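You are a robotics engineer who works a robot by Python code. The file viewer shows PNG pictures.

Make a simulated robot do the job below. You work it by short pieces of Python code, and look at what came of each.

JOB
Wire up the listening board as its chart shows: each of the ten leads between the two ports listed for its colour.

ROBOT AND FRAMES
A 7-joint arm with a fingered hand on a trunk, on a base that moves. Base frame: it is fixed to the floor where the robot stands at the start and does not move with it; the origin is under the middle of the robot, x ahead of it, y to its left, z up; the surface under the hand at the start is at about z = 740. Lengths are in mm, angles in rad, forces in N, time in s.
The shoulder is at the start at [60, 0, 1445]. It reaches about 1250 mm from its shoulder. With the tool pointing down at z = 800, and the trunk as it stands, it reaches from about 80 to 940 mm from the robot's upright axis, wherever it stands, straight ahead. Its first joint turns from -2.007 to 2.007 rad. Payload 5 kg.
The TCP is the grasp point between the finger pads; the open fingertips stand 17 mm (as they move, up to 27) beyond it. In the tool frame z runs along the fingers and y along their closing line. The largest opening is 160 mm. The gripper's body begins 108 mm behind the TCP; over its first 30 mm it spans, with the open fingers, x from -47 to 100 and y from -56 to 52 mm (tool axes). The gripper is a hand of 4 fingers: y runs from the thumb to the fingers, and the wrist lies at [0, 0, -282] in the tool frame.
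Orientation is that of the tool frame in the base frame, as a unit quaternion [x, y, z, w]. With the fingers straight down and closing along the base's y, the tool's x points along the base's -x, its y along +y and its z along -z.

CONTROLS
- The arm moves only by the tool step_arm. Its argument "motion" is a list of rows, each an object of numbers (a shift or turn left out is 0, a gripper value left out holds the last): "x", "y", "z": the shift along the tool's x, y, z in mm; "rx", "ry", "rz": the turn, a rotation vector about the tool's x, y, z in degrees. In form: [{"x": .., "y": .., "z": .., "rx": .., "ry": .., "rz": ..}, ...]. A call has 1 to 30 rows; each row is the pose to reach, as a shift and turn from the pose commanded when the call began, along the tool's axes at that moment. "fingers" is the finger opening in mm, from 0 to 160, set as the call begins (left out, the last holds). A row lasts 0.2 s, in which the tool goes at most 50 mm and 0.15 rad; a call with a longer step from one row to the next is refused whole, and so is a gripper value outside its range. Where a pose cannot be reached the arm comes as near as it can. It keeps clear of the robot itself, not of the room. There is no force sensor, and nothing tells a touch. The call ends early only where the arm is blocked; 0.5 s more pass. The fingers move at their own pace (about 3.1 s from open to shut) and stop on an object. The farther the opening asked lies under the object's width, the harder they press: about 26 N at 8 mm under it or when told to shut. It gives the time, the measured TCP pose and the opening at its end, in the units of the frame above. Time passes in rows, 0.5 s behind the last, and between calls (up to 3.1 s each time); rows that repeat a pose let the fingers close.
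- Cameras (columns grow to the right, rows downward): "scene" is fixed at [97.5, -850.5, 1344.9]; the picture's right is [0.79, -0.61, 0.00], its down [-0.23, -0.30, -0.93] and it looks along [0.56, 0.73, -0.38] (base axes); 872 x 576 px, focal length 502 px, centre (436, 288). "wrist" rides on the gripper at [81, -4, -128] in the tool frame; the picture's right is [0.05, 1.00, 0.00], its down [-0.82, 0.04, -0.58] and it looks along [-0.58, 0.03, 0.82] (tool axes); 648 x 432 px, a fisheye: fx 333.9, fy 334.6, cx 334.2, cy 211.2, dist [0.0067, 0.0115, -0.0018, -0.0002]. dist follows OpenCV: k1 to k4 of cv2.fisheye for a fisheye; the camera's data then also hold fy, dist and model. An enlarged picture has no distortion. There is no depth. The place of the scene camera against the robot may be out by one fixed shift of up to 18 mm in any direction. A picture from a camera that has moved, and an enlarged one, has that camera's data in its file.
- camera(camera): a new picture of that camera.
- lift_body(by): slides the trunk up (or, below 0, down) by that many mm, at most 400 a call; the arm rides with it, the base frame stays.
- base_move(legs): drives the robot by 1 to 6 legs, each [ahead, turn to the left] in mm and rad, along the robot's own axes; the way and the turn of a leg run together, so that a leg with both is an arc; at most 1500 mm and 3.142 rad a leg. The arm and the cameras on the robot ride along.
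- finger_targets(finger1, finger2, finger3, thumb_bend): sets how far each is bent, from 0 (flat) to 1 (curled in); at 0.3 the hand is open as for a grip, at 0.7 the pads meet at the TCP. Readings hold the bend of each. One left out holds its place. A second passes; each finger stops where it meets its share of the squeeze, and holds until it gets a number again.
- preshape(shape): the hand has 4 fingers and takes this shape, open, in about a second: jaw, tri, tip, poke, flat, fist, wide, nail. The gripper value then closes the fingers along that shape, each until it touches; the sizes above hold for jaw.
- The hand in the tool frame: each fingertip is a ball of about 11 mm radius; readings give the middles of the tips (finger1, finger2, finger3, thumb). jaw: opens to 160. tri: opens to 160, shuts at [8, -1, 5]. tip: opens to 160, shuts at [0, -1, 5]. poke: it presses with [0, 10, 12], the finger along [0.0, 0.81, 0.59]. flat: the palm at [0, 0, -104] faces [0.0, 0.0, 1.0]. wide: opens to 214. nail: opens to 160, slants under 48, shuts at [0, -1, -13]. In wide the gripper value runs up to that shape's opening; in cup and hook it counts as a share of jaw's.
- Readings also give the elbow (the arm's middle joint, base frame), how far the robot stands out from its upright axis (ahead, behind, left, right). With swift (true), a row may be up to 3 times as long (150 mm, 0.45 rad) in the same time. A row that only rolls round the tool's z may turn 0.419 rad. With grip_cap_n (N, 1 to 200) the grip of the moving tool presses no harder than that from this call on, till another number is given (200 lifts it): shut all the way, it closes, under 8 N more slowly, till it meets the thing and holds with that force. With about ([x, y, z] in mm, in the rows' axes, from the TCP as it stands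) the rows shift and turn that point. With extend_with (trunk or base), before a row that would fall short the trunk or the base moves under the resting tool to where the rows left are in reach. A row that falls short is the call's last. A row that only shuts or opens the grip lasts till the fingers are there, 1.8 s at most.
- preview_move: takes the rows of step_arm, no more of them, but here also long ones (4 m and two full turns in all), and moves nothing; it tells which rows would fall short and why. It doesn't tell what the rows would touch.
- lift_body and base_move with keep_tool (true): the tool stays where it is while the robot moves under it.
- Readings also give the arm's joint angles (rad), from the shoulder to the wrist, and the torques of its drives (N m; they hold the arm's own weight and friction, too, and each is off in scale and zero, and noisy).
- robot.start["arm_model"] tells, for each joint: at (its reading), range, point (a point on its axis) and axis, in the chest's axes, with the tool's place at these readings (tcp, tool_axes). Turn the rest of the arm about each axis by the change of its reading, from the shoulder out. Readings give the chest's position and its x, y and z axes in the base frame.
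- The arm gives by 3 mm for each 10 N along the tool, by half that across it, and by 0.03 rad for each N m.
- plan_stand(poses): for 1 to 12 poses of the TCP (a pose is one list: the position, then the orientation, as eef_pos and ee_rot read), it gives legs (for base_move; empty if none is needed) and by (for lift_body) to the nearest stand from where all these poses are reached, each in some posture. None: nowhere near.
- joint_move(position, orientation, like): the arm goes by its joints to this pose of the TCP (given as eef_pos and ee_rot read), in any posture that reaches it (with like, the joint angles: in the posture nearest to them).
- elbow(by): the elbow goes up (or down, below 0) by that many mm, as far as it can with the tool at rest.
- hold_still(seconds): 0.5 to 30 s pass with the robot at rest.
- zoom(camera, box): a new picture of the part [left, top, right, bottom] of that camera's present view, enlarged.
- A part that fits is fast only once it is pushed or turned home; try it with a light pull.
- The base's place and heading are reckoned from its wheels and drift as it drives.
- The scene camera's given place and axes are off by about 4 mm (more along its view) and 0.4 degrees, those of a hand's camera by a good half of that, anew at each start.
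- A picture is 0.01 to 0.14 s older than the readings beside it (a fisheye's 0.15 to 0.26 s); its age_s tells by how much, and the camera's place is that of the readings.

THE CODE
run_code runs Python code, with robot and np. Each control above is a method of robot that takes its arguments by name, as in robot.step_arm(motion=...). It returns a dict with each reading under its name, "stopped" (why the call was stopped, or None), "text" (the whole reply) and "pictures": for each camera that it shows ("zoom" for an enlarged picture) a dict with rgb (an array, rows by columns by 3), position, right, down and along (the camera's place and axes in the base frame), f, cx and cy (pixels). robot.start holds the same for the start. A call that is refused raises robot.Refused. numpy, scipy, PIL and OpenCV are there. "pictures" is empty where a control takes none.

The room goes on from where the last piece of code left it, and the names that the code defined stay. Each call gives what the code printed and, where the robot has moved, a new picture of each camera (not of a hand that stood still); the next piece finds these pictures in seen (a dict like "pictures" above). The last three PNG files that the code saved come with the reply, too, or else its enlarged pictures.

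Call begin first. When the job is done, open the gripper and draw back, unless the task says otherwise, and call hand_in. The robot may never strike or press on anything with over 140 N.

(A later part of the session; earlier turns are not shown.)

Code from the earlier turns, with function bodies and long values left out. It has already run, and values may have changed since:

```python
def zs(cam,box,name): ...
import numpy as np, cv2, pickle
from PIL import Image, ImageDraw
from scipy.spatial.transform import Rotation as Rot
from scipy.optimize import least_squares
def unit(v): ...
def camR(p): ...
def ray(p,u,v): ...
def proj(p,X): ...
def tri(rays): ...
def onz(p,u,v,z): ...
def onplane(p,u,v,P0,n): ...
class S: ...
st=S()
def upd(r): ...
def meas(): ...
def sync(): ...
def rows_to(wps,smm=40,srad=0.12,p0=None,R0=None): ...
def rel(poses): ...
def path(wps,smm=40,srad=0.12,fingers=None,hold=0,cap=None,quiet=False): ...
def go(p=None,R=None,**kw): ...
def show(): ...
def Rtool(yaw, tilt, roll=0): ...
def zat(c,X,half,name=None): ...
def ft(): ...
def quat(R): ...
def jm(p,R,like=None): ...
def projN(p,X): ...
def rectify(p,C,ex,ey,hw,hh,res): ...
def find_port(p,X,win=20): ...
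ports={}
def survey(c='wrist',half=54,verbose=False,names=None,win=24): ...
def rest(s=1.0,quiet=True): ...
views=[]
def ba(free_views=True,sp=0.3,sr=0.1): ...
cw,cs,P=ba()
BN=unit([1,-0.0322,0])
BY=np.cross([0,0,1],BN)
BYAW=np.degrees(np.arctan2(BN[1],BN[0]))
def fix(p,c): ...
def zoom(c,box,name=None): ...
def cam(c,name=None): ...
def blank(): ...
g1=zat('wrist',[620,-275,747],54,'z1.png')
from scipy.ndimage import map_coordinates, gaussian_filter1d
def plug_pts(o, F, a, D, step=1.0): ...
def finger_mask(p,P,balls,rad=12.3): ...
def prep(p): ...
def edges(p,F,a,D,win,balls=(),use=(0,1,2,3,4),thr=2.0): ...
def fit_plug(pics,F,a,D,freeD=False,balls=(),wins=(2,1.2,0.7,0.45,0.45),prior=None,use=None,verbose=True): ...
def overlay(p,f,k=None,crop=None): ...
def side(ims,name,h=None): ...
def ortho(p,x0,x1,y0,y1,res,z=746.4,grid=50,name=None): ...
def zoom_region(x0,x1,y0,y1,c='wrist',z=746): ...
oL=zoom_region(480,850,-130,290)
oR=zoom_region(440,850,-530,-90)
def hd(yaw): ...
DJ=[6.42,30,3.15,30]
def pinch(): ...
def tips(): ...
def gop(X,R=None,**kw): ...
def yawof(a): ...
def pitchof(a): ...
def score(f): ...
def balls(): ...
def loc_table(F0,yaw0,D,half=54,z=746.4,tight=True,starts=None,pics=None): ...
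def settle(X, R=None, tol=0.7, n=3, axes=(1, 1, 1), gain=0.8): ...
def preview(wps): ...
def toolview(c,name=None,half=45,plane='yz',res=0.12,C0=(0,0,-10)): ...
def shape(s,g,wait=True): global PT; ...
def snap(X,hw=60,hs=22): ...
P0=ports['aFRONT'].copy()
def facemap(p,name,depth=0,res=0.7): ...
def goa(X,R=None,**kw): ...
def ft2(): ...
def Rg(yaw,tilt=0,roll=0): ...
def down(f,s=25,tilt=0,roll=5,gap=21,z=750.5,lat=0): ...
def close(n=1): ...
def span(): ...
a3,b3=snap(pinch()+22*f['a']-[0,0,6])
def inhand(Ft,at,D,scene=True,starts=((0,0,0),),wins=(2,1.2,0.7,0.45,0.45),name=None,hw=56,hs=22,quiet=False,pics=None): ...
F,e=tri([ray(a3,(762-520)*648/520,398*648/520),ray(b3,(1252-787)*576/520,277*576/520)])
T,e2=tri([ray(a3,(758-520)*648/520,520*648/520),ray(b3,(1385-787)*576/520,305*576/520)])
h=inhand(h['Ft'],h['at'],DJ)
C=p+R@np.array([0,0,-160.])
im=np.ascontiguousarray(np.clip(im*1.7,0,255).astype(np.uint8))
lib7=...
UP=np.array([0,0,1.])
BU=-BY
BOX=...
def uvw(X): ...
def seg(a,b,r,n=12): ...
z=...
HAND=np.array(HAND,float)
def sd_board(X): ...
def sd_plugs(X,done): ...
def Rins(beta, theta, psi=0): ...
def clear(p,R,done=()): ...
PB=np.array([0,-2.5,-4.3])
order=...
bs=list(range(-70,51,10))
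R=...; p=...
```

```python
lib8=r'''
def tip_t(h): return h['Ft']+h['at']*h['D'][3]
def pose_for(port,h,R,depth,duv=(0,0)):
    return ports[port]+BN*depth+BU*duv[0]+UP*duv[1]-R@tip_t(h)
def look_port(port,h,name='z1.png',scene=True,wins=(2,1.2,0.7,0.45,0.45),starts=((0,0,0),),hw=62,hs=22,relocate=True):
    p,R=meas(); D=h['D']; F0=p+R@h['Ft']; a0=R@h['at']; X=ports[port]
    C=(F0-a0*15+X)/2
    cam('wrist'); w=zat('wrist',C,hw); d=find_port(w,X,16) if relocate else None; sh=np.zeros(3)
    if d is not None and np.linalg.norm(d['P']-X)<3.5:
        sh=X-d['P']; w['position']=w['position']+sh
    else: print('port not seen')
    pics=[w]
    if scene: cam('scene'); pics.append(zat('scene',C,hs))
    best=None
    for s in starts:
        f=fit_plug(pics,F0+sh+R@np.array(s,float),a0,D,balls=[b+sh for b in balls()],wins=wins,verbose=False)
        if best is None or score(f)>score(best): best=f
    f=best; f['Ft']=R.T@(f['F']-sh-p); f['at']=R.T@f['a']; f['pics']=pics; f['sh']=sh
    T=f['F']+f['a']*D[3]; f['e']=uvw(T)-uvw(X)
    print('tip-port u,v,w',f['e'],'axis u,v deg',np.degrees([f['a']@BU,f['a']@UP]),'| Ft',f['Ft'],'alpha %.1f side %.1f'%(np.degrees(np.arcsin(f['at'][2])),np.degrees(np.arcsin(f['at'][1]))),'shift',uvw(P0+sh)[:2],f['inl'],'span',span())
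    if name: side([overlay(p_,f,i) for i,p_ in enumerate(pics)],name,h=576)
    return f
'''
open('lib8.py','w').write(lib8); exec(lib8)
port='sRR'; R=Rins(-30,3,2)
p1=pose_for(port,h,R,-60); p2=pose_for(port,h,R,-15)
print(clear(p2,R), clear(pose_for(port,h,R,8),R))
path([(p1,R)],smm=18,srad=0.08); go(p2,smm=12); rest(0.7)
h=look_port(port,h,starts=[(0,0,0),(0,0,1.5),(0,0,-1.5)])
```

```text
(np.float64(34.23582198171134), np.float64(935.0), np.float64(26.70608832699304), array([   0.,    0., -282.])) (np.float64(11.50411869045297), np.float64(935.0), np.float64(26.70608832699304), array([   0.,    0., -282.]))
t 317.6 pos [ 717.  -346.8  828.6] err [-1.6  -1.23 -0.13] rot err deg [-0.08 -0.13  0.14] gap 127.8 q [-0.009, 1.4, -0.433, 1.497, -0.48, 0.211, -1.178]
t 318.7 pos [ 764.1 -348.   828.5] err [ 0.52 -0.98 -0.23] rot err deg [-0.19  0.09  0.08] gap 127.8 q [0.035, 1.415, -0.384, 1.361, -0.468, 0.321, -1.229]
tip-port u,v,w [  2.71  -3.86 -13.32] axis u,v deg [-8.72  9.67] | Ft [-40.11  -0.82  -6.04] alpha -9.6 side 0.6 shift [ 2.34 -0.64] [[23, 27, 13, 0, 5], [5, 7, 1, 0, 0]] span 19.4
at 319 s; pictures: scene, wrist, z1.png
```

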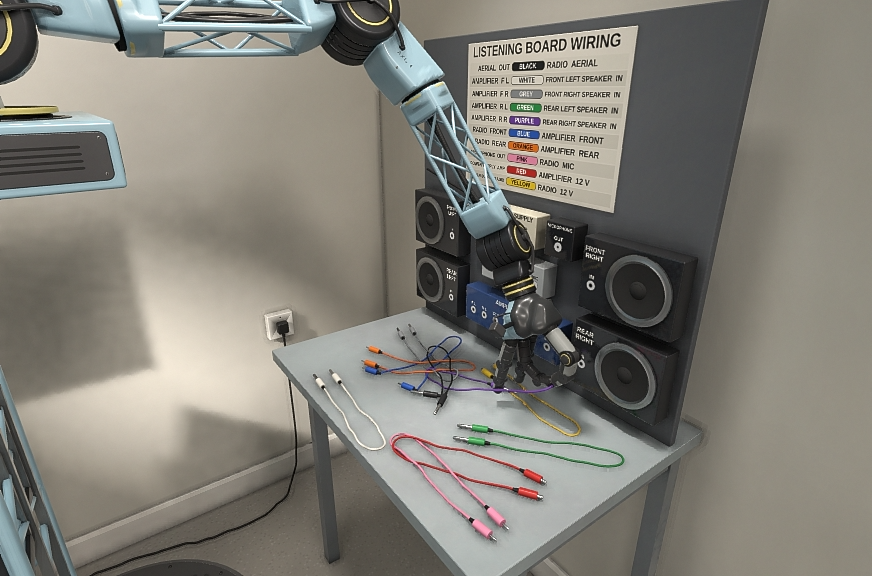

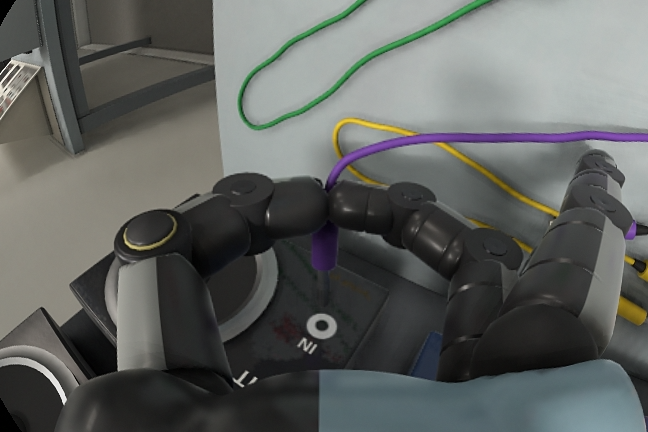

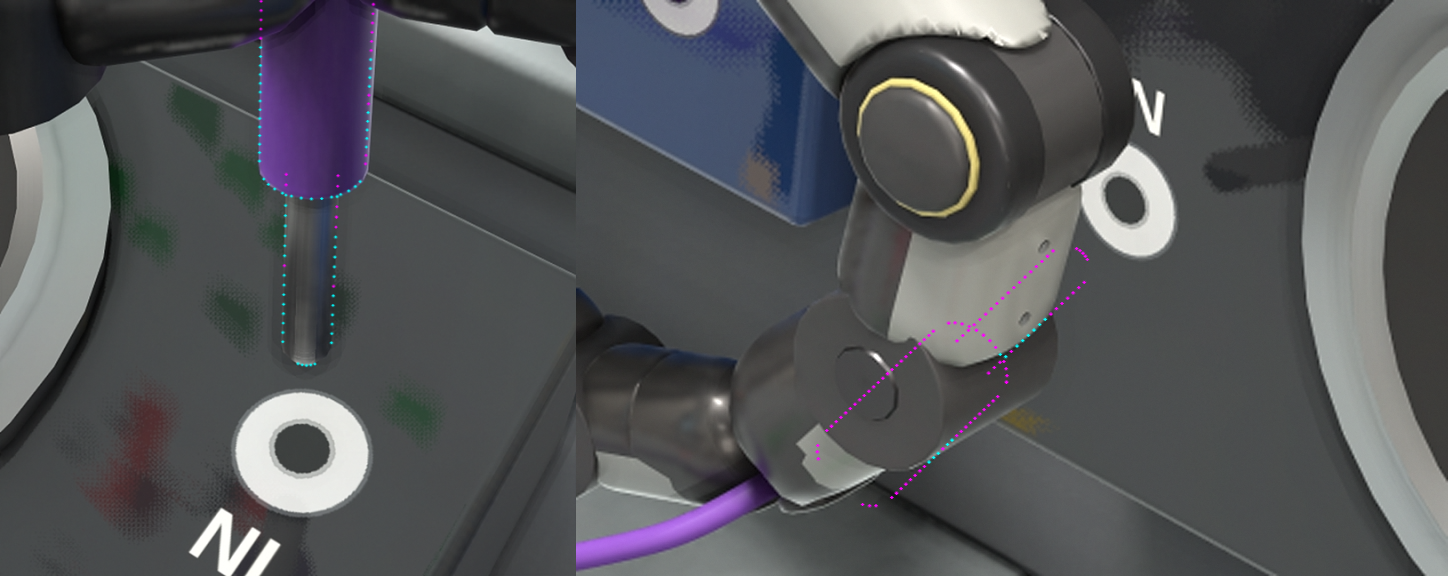

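```python
h0=dict(h); h0['Ft']=np.array([-38.8,-2.85,-9.8]); h0['at']=unit([-np.cos(np.radians(8.1)),np.sin(np.radians(0.9)),-np.sin(np.radians(8.1))])
h1=look_port(port,h0,scene=False,hw=54)
for rb in (6.35,6.42,6.5):
    hh=dict(h0); hh['D']=np.array([rb,30,3.15,30]); 
    p,R=meas(); w=h1['pics'][0]; sh=h1['sh']
    f_=fit_plug([w],p+R@h0['Ft']+sh,R@h0['at'],hh['D'],balls=[b+sh for b in balls()],verbose=False)
    print(rb,R.T@(f_['F']-sh-p),R.T@f_['a'],f_['inl'])
p,R=meas(); print('prior tip err',uvw(p+R@tip_t(h0)+h1['sh'])-uvw(ports[port]))
```

```text
tip-port u,v,w [ -0.13   5.08 -20.26] axis u,v deg [-9.33 16.36] | Ft [-34.38  -1.2  -12.26] alpha -16.0 side -2.2 shift [ 2.25 -0.61] [[16, 10, 11, 0, 4]] span 19.4
6.35 [-32.97  -1.29 -13.63] [-0.96 -0.05 -0.26] [[15, 11, 11, 0, 5]]
6.42 [-34.38  -1.2  -12.26] [-0.96 -0.04 -0.28] [[16, 10, 11, 0, 4]]
6.5 [-35.99  -1.16 -10.72] [-0.96 -0.04 -0.29] [[17, 11, 11, 0, 4]]
prior tip err [  2.81  -0.36 -14.61]
at 319 s; pictures: z1.png
```

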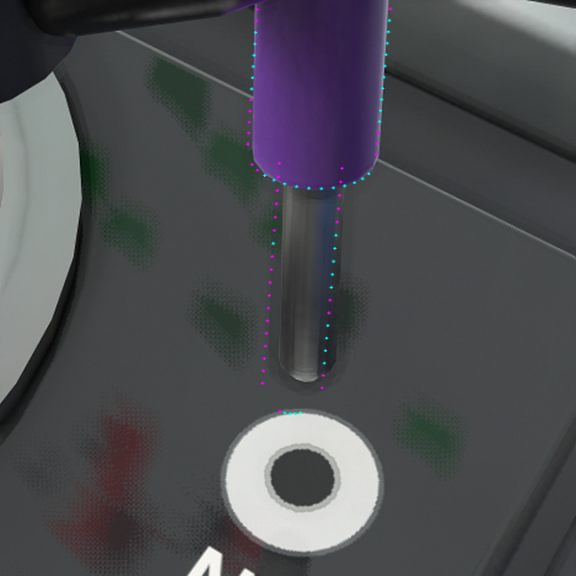

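```python
lib9=r'''
def seat(h):
    s=-h['Ft'][0]/h['at'][0]; return h['Ft']+h['at']*s, -s
def alph(h): return float(np.degrees(np.arcsin(h['at'][2])))
def look_port(port,h,name='z1.png',scene=False,wins=(1.5,1.0,0.7,0.45,0.45),hw=58,hs=22,relocate=True,sa=1.5,sx=0.8,starts=None,crop=True):
    p,R=meas(); D=h['D']; F0=p+R@h['Ft']; a0=R@h['at']; X=ports[port]; B0,s0=seat(h); al0=alph(h)
    C=(F0-a0*18+X)/2
    cam('wrist'); w=zat('wrist',C,hw); d=find_port(w,X,16) if relocate else None; sh=h.get('sh',np.zeros(3))
    if d is not None and np.linalg.norm(d['P']-X)<4: sh=X-d['P']
    elif relocate: print('port not seen')
    w['position']=w['position']+sh
    pics=[w]
    if scene: cam('scene'); pics.append(zat('scene',C,hs))
    def pr(F,a):
        g=dict(Ft=R.T@(F-sh-p),at=R.T@a); B,s=seat(g)
        return [(B[2]-B0[2])/0.05,(B[1]-B0[1])/0.7,(s-s0)/sx*2,(alph(g)-al0)/sa*2]
    best=None
    for dy,dz in (starts or [(0,0),(2,0),(-2,0),(0,2.5),(0,-2.5)]):
        at=unit(h['at']+np.radians([0,dy,dz]))
        f=fit_plug(pics,p+sh+R@(B0+at*s0),R@at,D,balls=[b+sh for b in balls()],wins=wins,verbose=False,prior=pr)
        if best is None or score(f)>score(best): best=f
    f=best; f['Ft']=R.T@(f['F']-sh-p); f['at']=R.T@f['a']; f['pics']=pics; f['sh']=sh
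    T=f['F']+f['a']*D[3]; f['e']=uvw(T)-uvw(X); B,s=seat(f)
    print('tip-port u,v,w',f['e'],'axis u,v deg',np.degrees([f['a']@BU,f['a']@UP]),'| seat',B[1:],'s %.1f alpha %.1f side %.1f'%(s,alph(f),np.degrees(np.arcsin(f['at'][1]))),'shift',uvw(P0+sh)[:2],f['inl'],'span',span())
    if name: side([overlay(bright(p_),f,i) for i,p_ in enumerate(pics)],name,h=576)
    return f
def bright(p):
    q=dict(p); q['rgb']=(255*(p['rgb']/255.)**0.7).astype(np.uint8); return q
'''
open('lib9.py','w').write(lib9); exec(lib9)
print(seat(h0)); h0.pop('sh',None)
h1=look_port(port,h0)
```

```text
(array([ 0.  , -3.47, -4.28]), np.float64(39.195816955291214))
tip-port u,v,w [  1.65  -1.49 -17.12] axis u,v deg [-7.69  8.72] | seat [-0.81 -4.29] s 36.7 alpha -8.3 side 0.1 shift [ 2.37 -0.66] [[27, 27, 13, 0, 5]] span 19.4
at 319 s; pictures: z1.png
```

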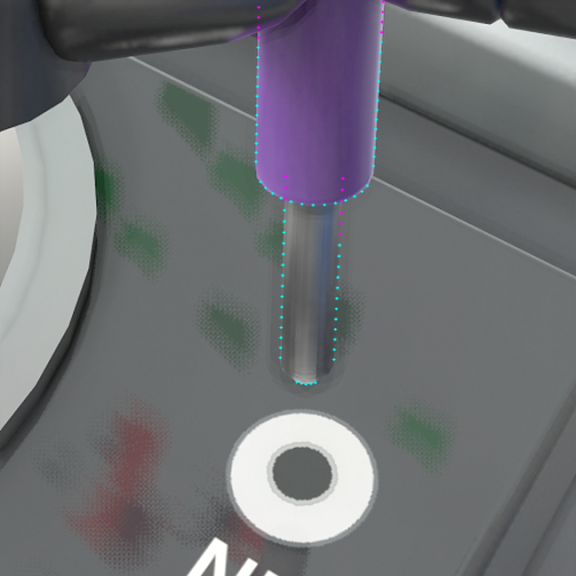

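```python
for nm,w in [('a3',a3),('g1',g1),('oL',oL),('oR',oR),('now',cam('wrist'))]:
    if 'tp' in w: print(nm,w['tR'].T@(w['position']-w['tp']),w['tR'].T@w['along'],w['tR'].T@w['right'])
for v in views:
    if v['c']=='wrist': print(v['Rt'].T@(v['pos']-v['p']),np.degrees(Rot.from_matrix(v['Rt'].T@v['R']).as_rotvec()))
print(st.last['eef_pos'],st.last['ee_rot']); r=robot.camera(camera='wrist'); print({k:v for k,v in r.items() if k not in('pictures','text')})
a4=zat('wrist',pinch()+22*h1['a']-[0,0,6],60)
side([a3['rgb'],a4['rgb']],'z1.png'); print(a3['cx'],a3['cy'],a3['f'],a4['cx'],a4['cy'],a4['f'])
```

```text
a3 [  81.69   -4.69 -132.22] [-0.58  0.03  0.81] [ 0.05  1.   -0.  ]
g1 [  82.24   -1.99 -134.42] [-0.58  0.03  0.81] [ 0.05  1.   -0.  ]
oL [  81.95   -3.72 -131.16] [-0.58  0.03  0.81] [ 0.05  1.   -0.  ]
oR [  81.92   -3.64 -133.88] [-0.58  0.03  0.82] [ 0.05  1.   -0.  ]
now [  83.13   -2.16 -131.32] [-0.58  0.03  0.81] [ 0.05  1.   -0.  ]
[  79.25   -2.64 -128.76] [-28.12 -26.72  83.84]
[  79.77   -4.99 -128.35] [-28.16 -26.68  84.01]
[  81.37   -2.48 -127.59] [-28.11 -26.7   83.99]
[  78.92   -3.84 -129.26] [-28.23 -26.6   84.29]
[  80.58   -3.95 -127.32] [-28.08 -26.76  84.1 ]
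[  81.     -4.62 -129.02] [-28.02 -26.85  84.07]
[  79.43   -6.03 -128.1 ] [-28.08 -26.81  84.  ]
[  80.3    -5.22 -129.18] [-28.09 -26.7   83.94]
[764.0, -347.9, 828.8] [-0.01, 0.965, -0.26, 0.018]
{'stopped': None, 'taken': ''}
347.3 198.2 1747.5 334.7 152.1 1739.1
at 319 s; pictures: z1.png
```

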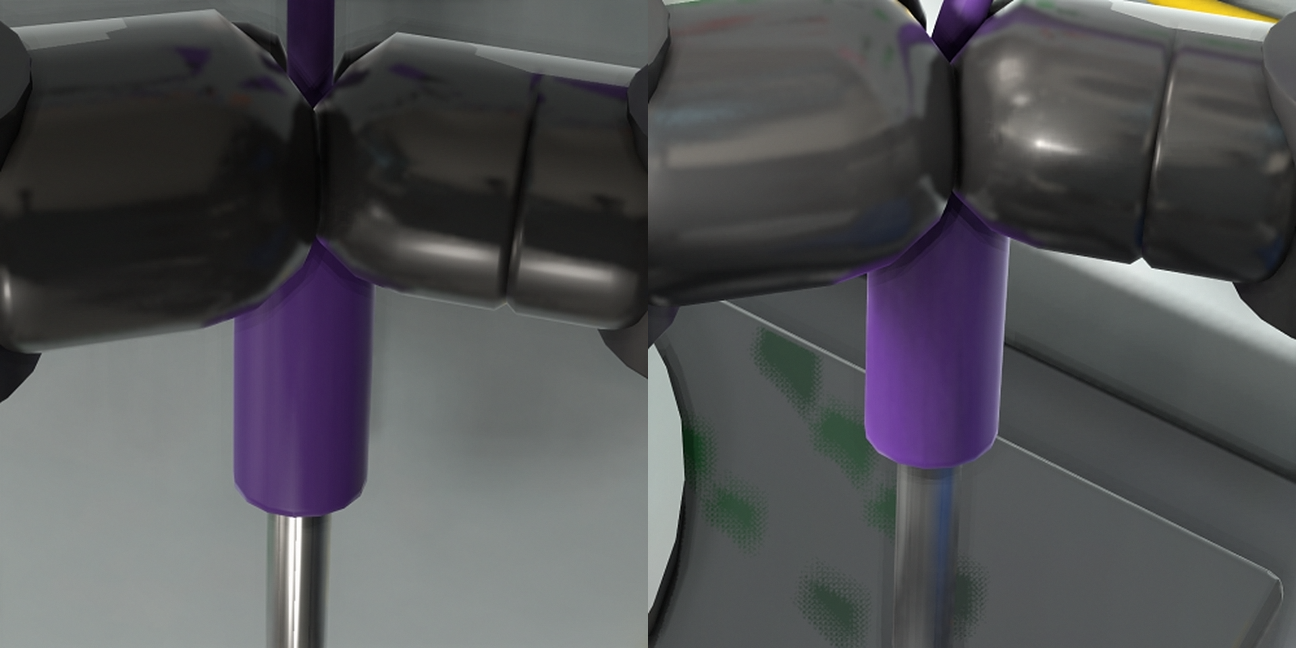

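```python
wv=[v for v in views if v['c']=='wrist']
Rm=Rot.from_matrix([v['Rt'].T@v['R'] for v in wv]).mean().as_matrix()
T=np.array([v['Rc'].T@(v['pos']-v['pc']) for v in wv]); print(T,T.mean(0),T.std(0))
print(np.array([np.degrees(Rot.from_matrix(v['R']@Rm.T@v['Rc'].T).as_rotvec()) for v in wv]))
tm=np.array([80.7,-4.1,-128.2])
for v in wv:
    R_=v['R']@Rm.T; print(v['pos']-R_@tm-v['pc'],v['pos']-R_@tm-v['p'])
r=robot.camera(camera='wrist')['pictures']['wrist']; R_=camR(r)@Rm.T; print('now',r['position']-R_@tm-st.p,np.degrees(Rot.from_matrix(R_@st.R.T).as_rotvec()))
blank()
```

```text
[[  79.5    -3.7  -130.83]
 [  80.9    -0.6  -128.1 ]
 [  80.2    -3.94 -128.92]
 [  79.65   -5.11 -128.72]
 [  79.37   -5.4  -127.6 ]
 [  79.13   -5.35 -129.36]
 [  80.53   -4.81 -128.73]
 [  79.21   -5.65 -128.38]] [  79.81   -4.32 -128.83] [0.61 1.55 0.91]
[[-0.01  0.12  0.06]
 [ 0.05  0.33  0.03]
 [-0.26 -0.09  0.18]
 [ 0.02 -0.06 -0.07]
 [-0.14  0.07  0.12]
 [-0.1   0.03  0.12]
 [ 0.2   0.29  0.06]
 [ 0.08 -0.22 -0.28]]
[-2.91 -0.3  -1.22] [-0.71 -1.6  -1.42]
[-0.36 -3.37 -0.53] [-0.16  0.73 -0.93]
[-0.7  -0.03 -0.31] [ 0.6  -1.83 -0.01]
[-0.85  0.64 -0.97] [-1.65 -0.86 -0.87]
[-0.43  1.08 -1.5 ] [ 0.67 -0.02 -0.6 ]
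[-1.86  1.44 -0.56] [-0.66  0.64  0.84]
[-0.75  1.15 -1.11] [ 0.15  1.35 -2.11]
[-0.44  0.85 -0.98] [-1.34  0.55 -0.18]
now [-0.61 -0.7  -1.69] [-0.06 -0.1   0.2 ]
at 319 s; pictures: none, as the robot has not moved
```

```python
lib10=r'''
tm=np.array([80.6,-4.2,-128.3])
def fix(p,c):
    p=dict(p); R0=camR(p); k=cw if c=='wrist' else cs; p['raw']=(np.array(p['position'],float),R0)
    R=R0@Rot.from_rotvec(np.radians(k[3:])).as_matrix()
    p['position']=p['raw'][0]+R0@k[:3]; p['right'],p['down'],p['along']=R.T; p['c']=c
    if c=='wrist':
        p['tR']=R0@Rm.T; p['tp']=p['raw'][0]-p['tR']@tm; st.m=(st.last['t'],p['tp'],p['tR'])
    return p
def meas():
    if getattr(st,'m',None) is not None and st.m[0]==st.last['t']: return st.m[1].copy(),st.m[2].copy()
    return np.array(st.last['eef_pos'],float),Rot.from_quat(st.last['ee_rot']).as_matrix()
def rest(s=0.6,quiet=True,pic=True):
    upd(robot.hold_still(seconds=max(s,0.5)))
    if pic: cam('wrist')
    if not quiet: show()
def fresh(c):
    if c=='wrist' and getattr(st,'m',None) is not None and st.m[0]==st.last['t'] and 'raw' in st.pics['wrist']: return st.pics['wrist']
    return cam(c)
def bvec(e): return BU*e[0]+UP*e[1]+BN*e[2]
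'''
open('lib10.py','w').write(lib10); exec(lib10)
rest(0.5)
h0['Ft']=np.array([-38.5,-1.4,-10.4]); print(seat(h0))
h=look_port(port,h0,name=None)
go(st.p-bvec(h['e']-[0,0,-3]),smm=5,quiet=True); rest(); h=look_port(port,h)
```

```text
(array([ 0.  , -2.01, -4.92]), np.float64(38.892756514915256))
tip-port u,v,w [  1.79  -1.66 -16.67] axis u,v deg [-7.69  8.83] | seat [-1.98 -4.93] s 38.5 alpha -8.4 side 0.1 shift [ 2.22 -0.48] [[30, 25, 13, 0, 5]] span 19.4
tip-port u,v,w [ 0.44 -1.78 -1.23] axis u,v deg [-7.66  8.97] | seat [-1.87 -4.95] s 38.5 alpha -8.5 side 0.1 shift [ 1.   -2.52] [[30, 31, 13, 0, 5]] span 19.4
at 322 s; pictures: scene, wrist, z1.png
```

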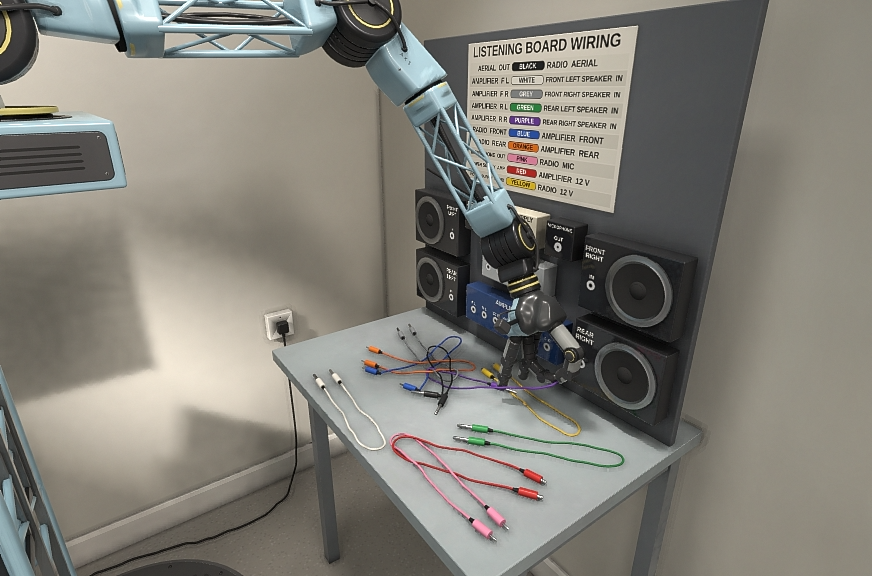

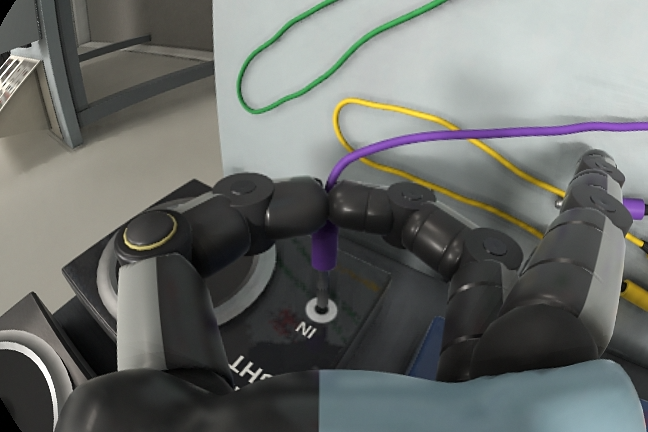

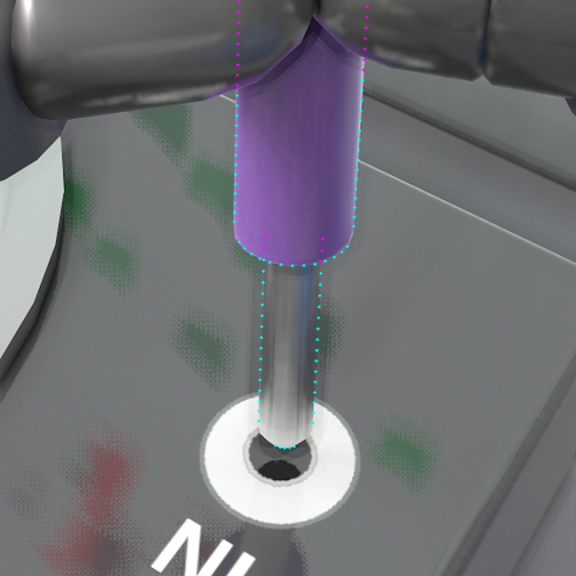

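```python
lib11=r'''
def find_ring(p,X,win=None,R0=None):
    res=0.1; im,G=rectify(p,X,-BY,[0,0,-1],15,15,res); g=cv2.GaussianBlur(im.astype(np.float32).min(2),(0,0),1.2)
    valid=cv2.erode((im.max(2)>0).astype(np.uint8),np.ones((9,9),np.uint8)).astype(np.float32)
    an=np.linspace(0,2*np.pi,120,endpoint=False); cs_,sn=np.cos(an),np.sin(an); RR=RING if R0 is None else R0
    def samp(c,r): return map_coordinates(g,[150+(c[1]+np.outer(sn,r))/res,150+(c[0]+np.outer(cs_,r))/res],order=1,mode='nearest')
    best=(-1,None)
    for cx in np.arange(-4,4.01,0.25):
        for cy in np.arange(-4,4.01,0.25):
            s=samp((cx,cy),np.array([RR-1.2,RR-0.35,RR+0.22])); d=np.minimum(s[:,0],s[:,1])-s[:,2]; sc=np.clip(d,0,60).sum()
            if sc>best[0]: best=(sc,np.array([cx,cy]))
    c=best[1]; r=np.arange(RR-0.8,RR+0.81,0.04)
    for it in range(2):
        s=samp(c,r); d=-np.gradient(gaussian_filter1d(s,1.5,axis=1),axis=1); j=d.argmax(1); ok=(s[:,0]-s.min(1)>25)&(j>1)&(j<len(r)-2)
        pts=np.stack([c[0]+r[j]*cs_,c[1]+r[j]*sn],1)
        ok&=map_coordinates(valid,[150+pts[:,1]/res,150+pts[:,0]/res],order=0)>0
        pts=pts[ok]
        if len(pts)<30: return None
        sol=least_squares(lambda x:np.r_[(np.hypot(*(pts-x[:2]).T)-x[2])/0.05,(x[2]-RR)/0.03],np.r_[c,RR],loss='cauchy'); c=sol.x[:2]
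    inl=int((abs(np.hypot(*(pts-c).T)-sol.x[2])<0.12).sum())
    if inl<35: return None
    P=np.array(X)-BY*c[0]-UP*c[1]
    return dict(P=P,uv=proj(p,P),dia=2*sol.x[2],inl=inl)
RING=9.0
'''
open('lib11.py','w').write(lib11); exec(lib11)
for w in (h1['pics'][0],h['pics'][0]):
    im,G=rectify(w,ports[port],-BY,[0,0,-1],15,15,0.1); print((im[150].min(1)>140).nonzero()[0][[0,-1]])
    for R0 in (8.6,8.8,9.0,9.2): print(R0,find_ring(w,ports[port],R0=R0))
blank()
```

```text
[ 60 237]
8.6 {'P': array([ 846.53, -340.69,  844.17]), 'uv': array([340.23, 535.07]), 'dia': np.float64(17.70083541944204), 'inl': 120}
8.8 {'P': array([ 846.53, -340.69,  844.17]), 'uv': array([340.23, 535.07]), 'dia': np.float64(17.70011449595928), 'inl': 120}
9.0 {'P': array([ 846.53, -340.69,  844.17]), 'uv': array([340.23, 535.07]), 'dia': np.float64(17.70338353949602), 'inl': 120}
9.2 {'P': array([ 846.53, -340.69,  844.17]), 'uv': array([340.23, 535.07]), 'dia': np.float64(17.701290496200727), 'inl': 120}
[ 63 240]
8.6 {'P': array([ 846.52, -341.  ,  843.53]), 'uv': array([315.32, 513.55]), 'dia': np.float64(17.549403710870884), 'inl': 105}
8.8 {'P': array([ 846.52, -341.  ,  843.53]), 'uv': array([315.31, 513.55]), 'dia': np.float64(17.55204257449594), 'inl': 106}
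9.0 {'P': array([ 846.52, -341.  ,  843.54]), 'uv': array([315.29, 513.57]), 'dia': np.float64(17.551866460335894), 'inl': 106}
9.2 {'P': array([ 846.52, -341.  ,  843.53]), 'uv': array([315.32, 513.55]), 'dia': np.float64(17.551057776663015), 'inl': 106}
at 322 s; pictures: none, as the robot has not moved
```

```python
RING=8.8; RINGD=17.6
lib9=lib9.replace("d=find_port(w,X,16) if relocate else None; sh=h.get('sh',np.zeros(3))","d=find_ring(w,X) if relocate else None; sh=np.zeros(3)")
lib9=lib9.replace("if d is not None and np.linalg.norm(d['P']-X)<4: sh=X-d['P']","if d is not None:\n        k=np.clip(RINGD/d['dia']-1,-0.01,0.01)*(0.6 if d['inl']>80 else 0); sh=X-(d['P']+(d['P']-w['position'])*k); print('ring %.2f/%d'%(d['dia'],d['inl']),end=' ')")
lib9=lib9.replace("cam('wrist'); w=zat","fresh('wrist'); w=zat").replace("uvw(P0+sh)[:2]","uvw(P0+sh)")
open('lib9.py','w').write(lib9); exec(lib9)
go(st.p+bvec([-0.3,1.5,-1.0]),quiet=True); rest(); h=look_port(port,h,name=None)
e=h['e']; go(st.p-bvec([e[0]-0.3,e[1]+0.3,0]),quiet=True)
go(st.p+h['a']*(6-e[2]),smm=1.5,quiet=True); rest(quiet=False); h=look_port(port,h,sa=6)
```

```text
ring 17.78/104 tip-port u,v,w [-0.87  0.85 -3.14] axis u,v deg [-7.69  8.96] | seat [-1.88 -4.96] s 38.5 alpha -8.5 side 0.1 shift [ 1.3  -0.79  0.96] [[30, 30, 13, 0, 5]] span 19.4
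t 325.7 pos [ 784.21 -346.58  830.58] err [-1.04 -1.01 -1.58] rot err deg [-0.23  0.02  0.08] gap 127.9 q [0.052, 1.424, -0.36, 1.295, -0.466, 0.377, -1.25]
ring 17.80/105 tip-port u,v,w [-1.05  1.63  4.61] axis u,v deg [-7.87  9.5 ] | seat [-1.84 -4.96] s 37.6 alpha -9.2 side -0.0 shift [ 1.43 -1.49  0.9 ] [[29, 28, 13, 0, 0]] span 19.4
at 326 s; pictures: scene, wrist, z1.png
```

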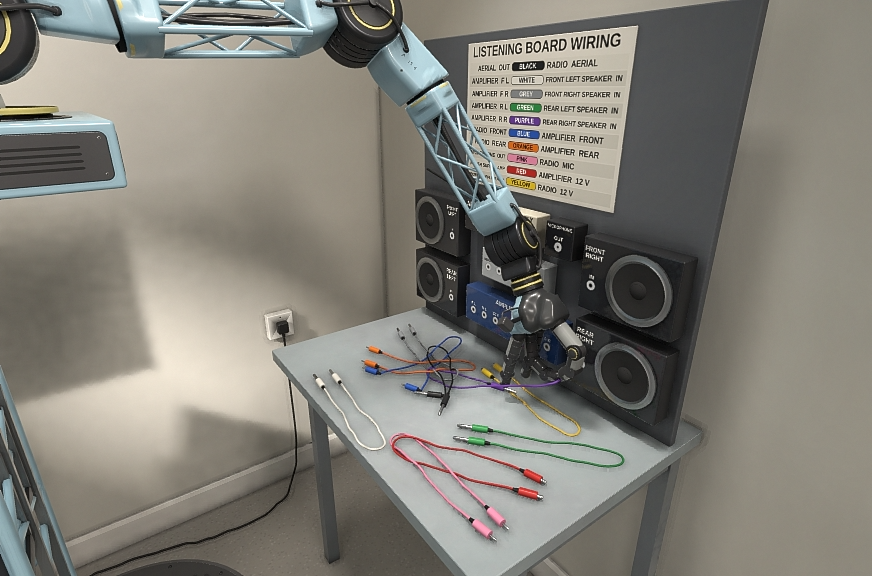

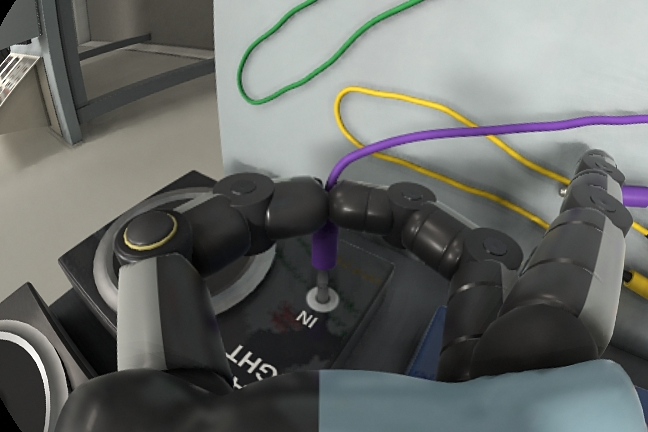

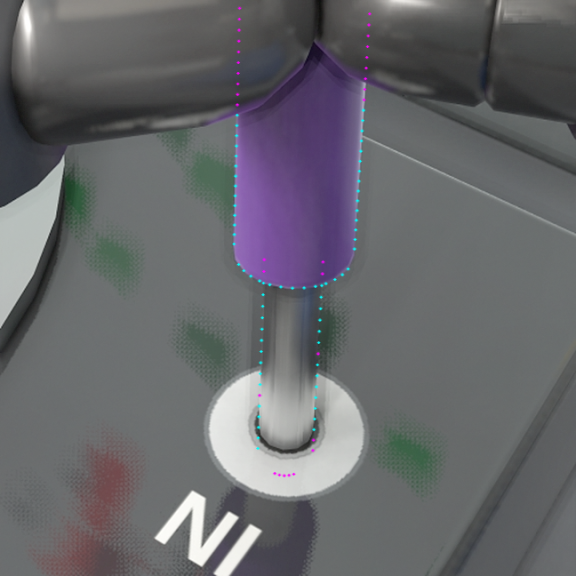

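```python
def seat_err(port,h):
    p,R=meas(); B,s=seat(h); return uvw(p+h['sh']+R@B)-uvw(ports[port]),s
def move_seat(port,h,depth,R=None,uv=(0,0),smm=1.5,srad=0.02,ref=True):
    # put the boot's seat on the socket axis, pin 'depth' deep
    e,s=seat_err(port,h); B,_=seat(h); R=st.R if R is None else R
    d=bvec(np.array([uv[0],uv[1],-(s+h['D'][3]-depth)])-e)
    go(st.p+st.R@B+d-R@B,R,smm=smm,srad=srad,quiet=True)
def pivoted(port,h):
    # expected in-hand pose when the pin sits in the hole
    p,R=meas(); B,s=seat(h); g=dict(h); g['at']=R.T@unit(ports[port]+BN*2-(p+h['sh']+R@B)); g['Ft']=B+g['at']*s; return g
print(seat_err(port,h)); h['Ft']=seat(h)[0]+h['at']*38.3
move_seat(port,h,8); rest(quiet=False)
h2=look_port(port,pivoted(port,h),sa=4); print(seat_err(port,h2))
```

```text
(array([  8.24,  -9.58, -61.39]), np.float64(37.58925590675941))
t 328.5 pos [ 786.34 -337.41  840.22] err [-0.26 -0.04 -1.53] rot err deg [-0.06 -0.05  0.18] gap 127.1 q [0.038, 1.405, -0.358, 1.312, -0.466, 0.382, -1.244]
ring 17.68/109 tip-port u,v,w [ 2.1  -3.89  7.29] axis u,v deg [ 3.62 -5.99] | seat [-2.01 -9.5 ] s 38.1 alpha 10.1 side -2.2 shift [ 2.33 -2.32  0.4 ] [[27, 24, 11, 0, 5]] span 19.4
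(array([ -2.21,   3.23, -60.31]), np.float64(38.1088983873798))
at 328 s; pictures: scene, wrist, z1.png
```

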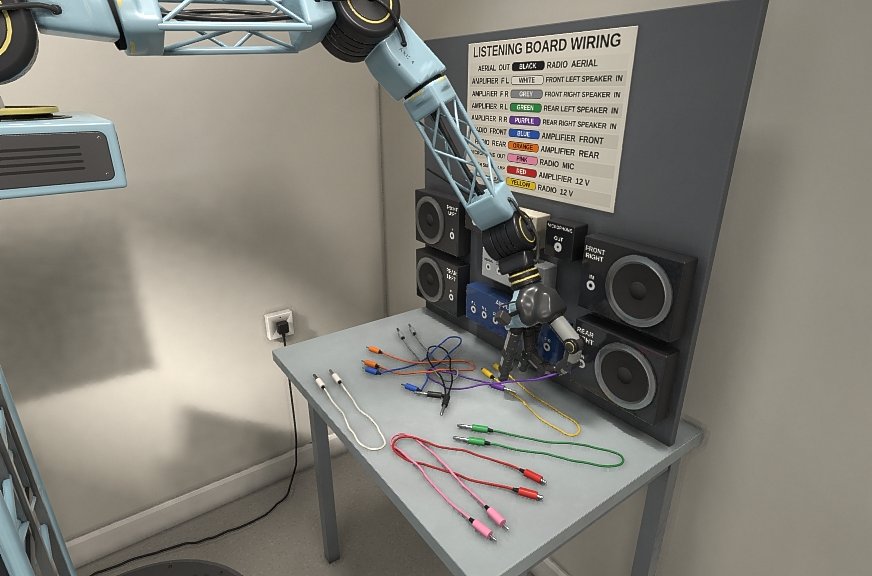

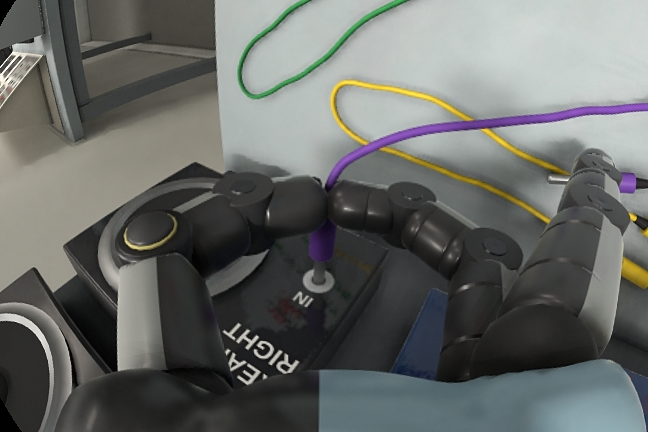

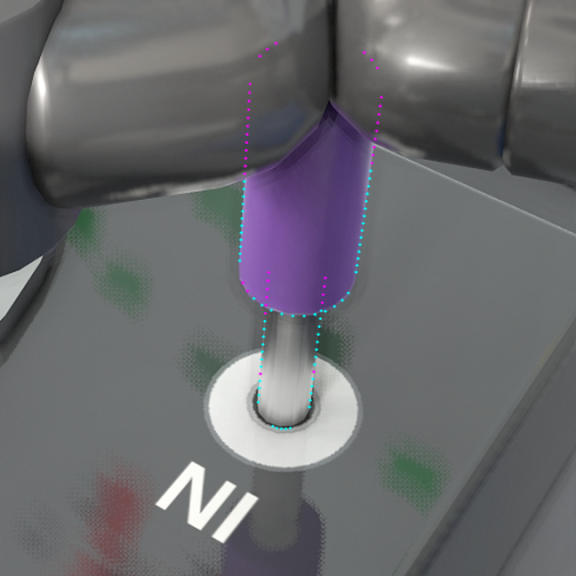

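```python
lib12=r'''
def look_in(port,h,name='z1.png',hw=54,held=True,guess=None):
    p,R=meas(); D=h['D']; X=ports[port]; B0,s0=seat(h)
    fresh('wrist'); w=zat('wrist',X-BN*15,hw); d=find_ring(w,X); sh=h.get('sh',np.zeros(3))
    if d is not None: sh=X-d['P']+0*BN; 
    w['position']=w['position']+sh; Bw=p+sh+R@B0; a0=unit(X-Bw) if held else BN
    def pr(F,a):
        Q=F+a*((X-F)@BN)/(a@BN); out=list((Q-X)[1:]/0.25)
        if held: out+=list(np.cross(Bw-F,a)/0.7)
        else: out+=list(np.cross(a,BN)/0.02)
        return out
    best=None; g0=(Bw+a0*s0-X)@BN if guess is None else guess
    for ds in (0,1.5,-1.5,3,-3):
        F0=X+a0*min(g0+ds,0.3)
        f=fit_plug([w],F0,a0,D,balls=[b+sh for b in balls()],wins=(1.2,0.8,0.5,0.45),verbose=False,prior=pr,use=[(0,2,3) if not held else (0,2)])
        if best is None or score(f)>score(best): best=f
    f=best; f['gapw']=-(f['F']-X)@BN; f['sh']=sh; f['pics']=[w]; f['Ft']=R.T@(f['F']-sh-p); f['at']=R.T@f['a']
    print('ring',None if d is None else d['inl'],'body gap %.1f'%f['gapw'],'axis u,v deg',np.degrees([f['a']@BU,f['a']@UP]),'seat u,v,w',uvw(Bw)-uvw(X),'s %.1f'%((f['F']-Bw)@f['a']),f['inl'],'span',span())
    if name: Image.fromarray(overlay(bright(w),f,0)).save(name)
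    return f
'''
open('lib12.py','w').write(lib12); exec(lib12)
h['sh']=h2['sh']; g=look_in(port,h,name=None); h['sh']=g['sh']
R2=Rins(-30,7,3); print(clear(ports[port]-37*BN-R2@seat(h)[0],R2))
move_seat(port,h,18,R=R2,smm=2); rest(quiet=False); g=look_in(port,h,name='z1.png'); h['sh']=g['sh']
move_seat(port,h,27,smm=2); rest(quiet=False); g=look_in(port,h,name='z2.png'); h['sh']=g['sh']; print(st.last['joint torques'])
```

```text
ring 105 body gap 23.2 axis u,v deg [ 0.71 -0.33] seat u,v,w [ -0.27  -0.48 -60.47] s 37.3 [[25, 0, 12, 0, 0]] span 19.4
(np.float64(4.84154947682169), np.float64(935.0), np.float64(34.60464994048016), array([-30.  , 113.8 , -27.67]))
t 330.8 pos [ 795.96 -339.    839.23] err [-1.1  -1.02 -3.01] rot err deg [-0.02  0.35 -0.2 ] gap 127.0 q [0.021, 1.405, -0.386, 1.34, -0.482, 0.297, -1.229]
ring 101 body gap 14.1 axis u,v deg [-0.78  1.41] seat u,v,w [  0.64  -1.21 -51.07] s 36.9 [[24, 0, 11, 0, 0]] span 21.2
t 332.6 pos [ 799.59 -339.21  839.42] err [-7.26 -1.56 -4.04] rot err deg [ 0.04  0.51 -0.28] gap 126.9 q [0.03, 1.41, -0.377, 1.318, -0.482, 0.314, -1.237]
ring 88 body gap 10.2 axis u,v deg [-0.9  -0.45] seat u,v,w [  0.88  -0.04 -47.42] s 37.3 [[23, 0, 12, 0, 0]] span 19.9
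[-6.25, -57.95, -6.12, -16.39, -1.05, -3.23, -0.24]
at 333 s; pictures: scene, wrist, z1.png, z2.png
```

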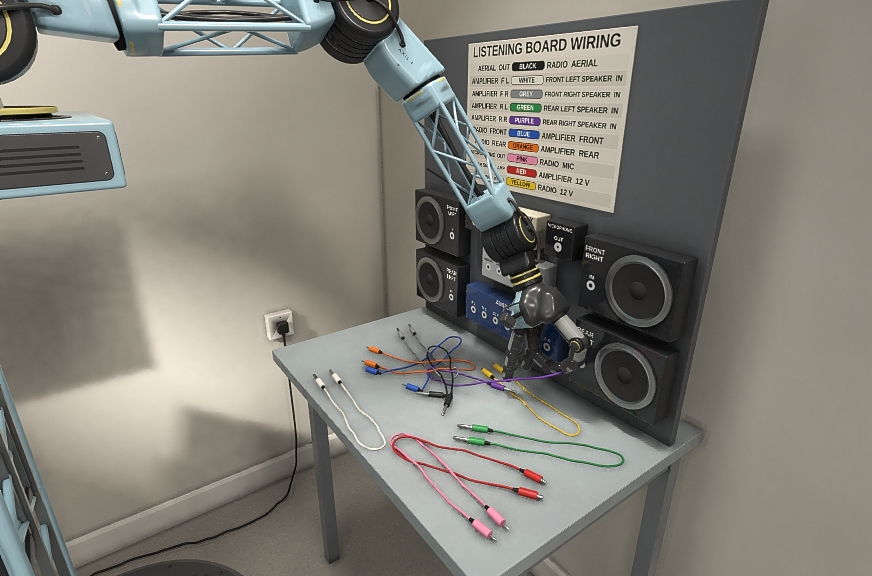

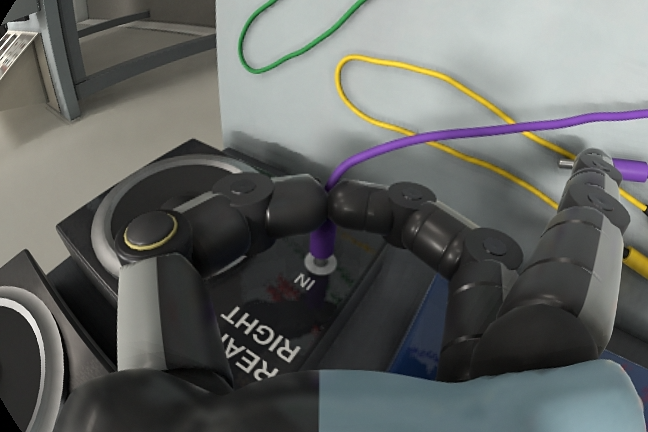

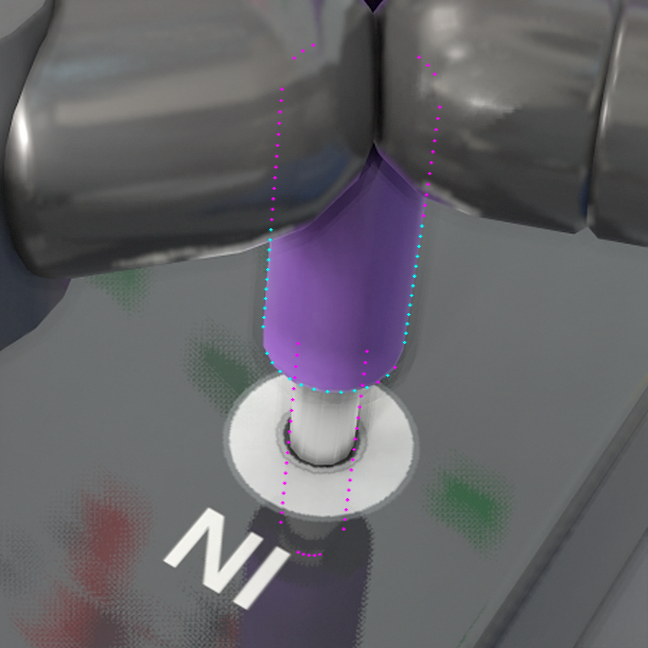

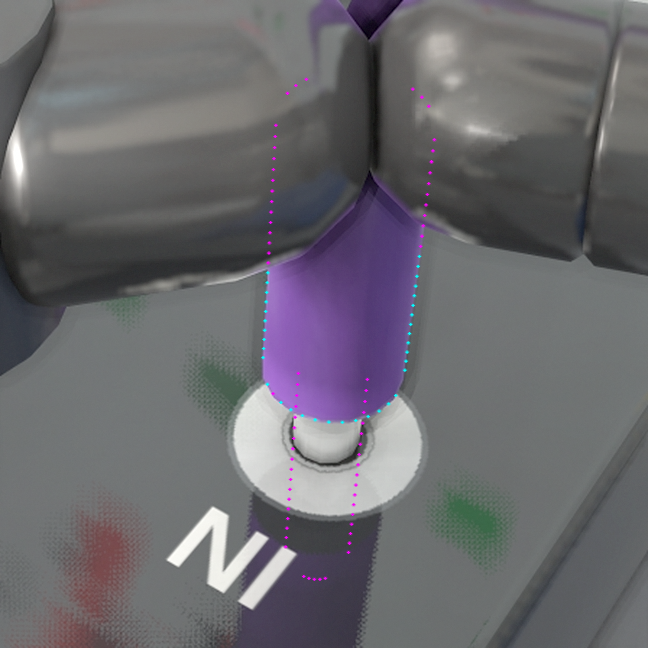

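```python
for i in range(3):
    e,s=seat_err(port,h)
    go(st.p+BN*2.5+UP*1.0-bvec([e[0],e[1],0])*0.7,smm=1.5,quiet=True); rest()
    g=look_in(port,h,name='z1.png'); h['sh']=g['sh']; print('defl',meas()[0]-st.p,st.last['joint torques'])
    if g['gapw']<8: break
```

```text
ring 86 body gap 9.3 axis u,v deg [-0.73 -0.42] seat u,v,w [  0.78   0.26 -46.64] s 37.3 [[24, 0, 12, 0, 0]] span 20.5
defl [-9.01 -2.45 -5.35] [-6.71, -60.18, -6.03, -18.68, -1.25, -3.69, -0.29]
ring 84 body gap 6.7 axis u,v deg [-0.64 -0.35] seat u,v,w [  0.69   0.12 -43.89] s 37.2 [[24, 0, 12, 0, 0]] span 20.5
defl [-8.79 -3.21 -4.66] [-7.61, -60.35, -5.45, -19.66, -1.31, -3.79, -0.36]
at 335 s; pictures: scene, wrist, z1.png
```

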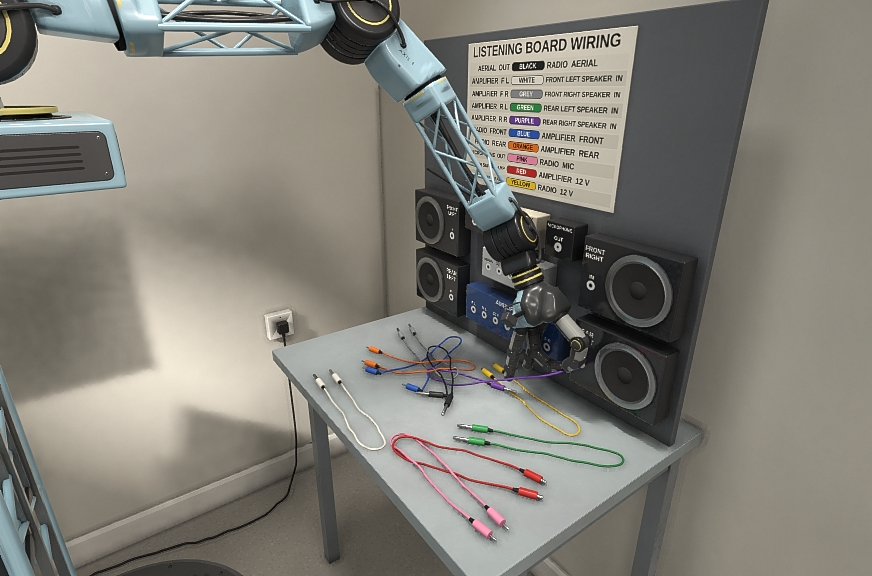

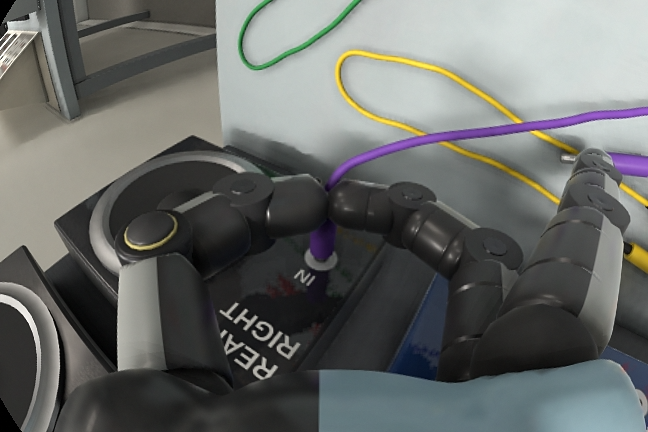

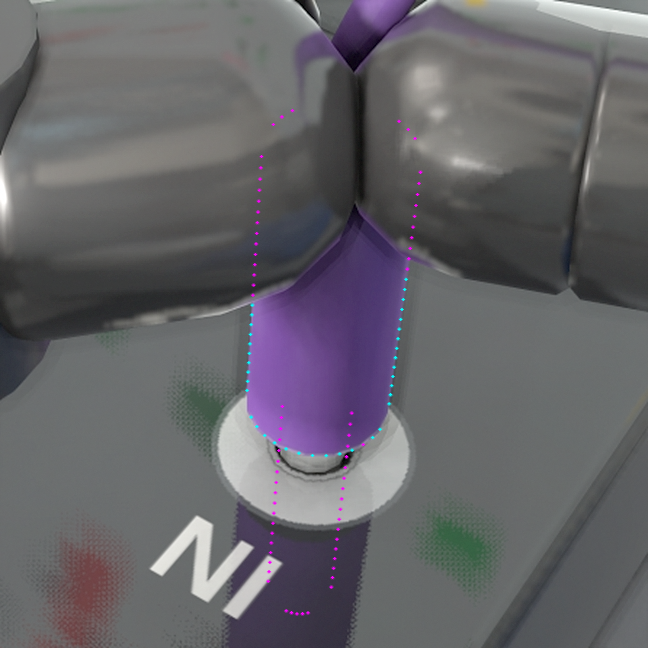

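```python
for i in range(5):
    e,s=seat_err(port,h)
    go(st.p+BN*2.5-bvec([e[0],e[1],0])*0.7+UP*(1.0 if i>2 else 0),smm=1.5,quiet=True); rest()
    g0=g['gapw']; g=look_in(port,h,name='z1.png'); h['sh']=g['sh']; print('defl',meas()[0]-st.p,st.last['joint torques'])
    if g['gapw']<1.5 and g0-g['gapw']<0.6: break
```

```text
ring 83 body gap 3.6 axis u,v deg [-0.72  0.39] seat u,v,w [  0.63  -0.51 -40.52] s 37.0 [[24, 0, 12, 0, 0]] span 20.5
defl [-7.9  -2.58 -4.8 ] [-7.43, -60.93, -5.0, -20.08, -1.2, -4.0, -0.21]
ring 78 body gap 1.5 axis u,v deg [-0.12 -0.41] seat u,v,w [  0.16   0.26 -39.17] s 37.7 [[25, 0, 13, 0, 0]] span 20.5
defl [-9.09 -3.71 -6.34] [-8.14, -61.85, -4.5, -19.59, -1.33, -4.05, -0.36]
ring 78 body gap -0.3 axis u,v deg [-0.81  0.51] seat u,v,w [  0.48  -0.18 -36.67] s 36.9 [[23, 0, 10, 0, 0]] span 20.5
defl [-9.08 -3.51 -5.95] [-8.8, -62.69, -4.14, -20.36, -1.34, -4.65, -0.3]
ring 78 body gap 0.1 axis u,v deg [-0.24 -0.65] seat u,v,w [  0.12   0.78 -37.58] s 37.5 [[24, 0, 9, 0, 0]] span 21.3
defl [-12.48  -2.57  -4.85] [-10.73, -65.99, -4.02, -25.15, -1.64, -6.28, -0.38]
at 340 s; pictures: scene, wrist, z1.png
```

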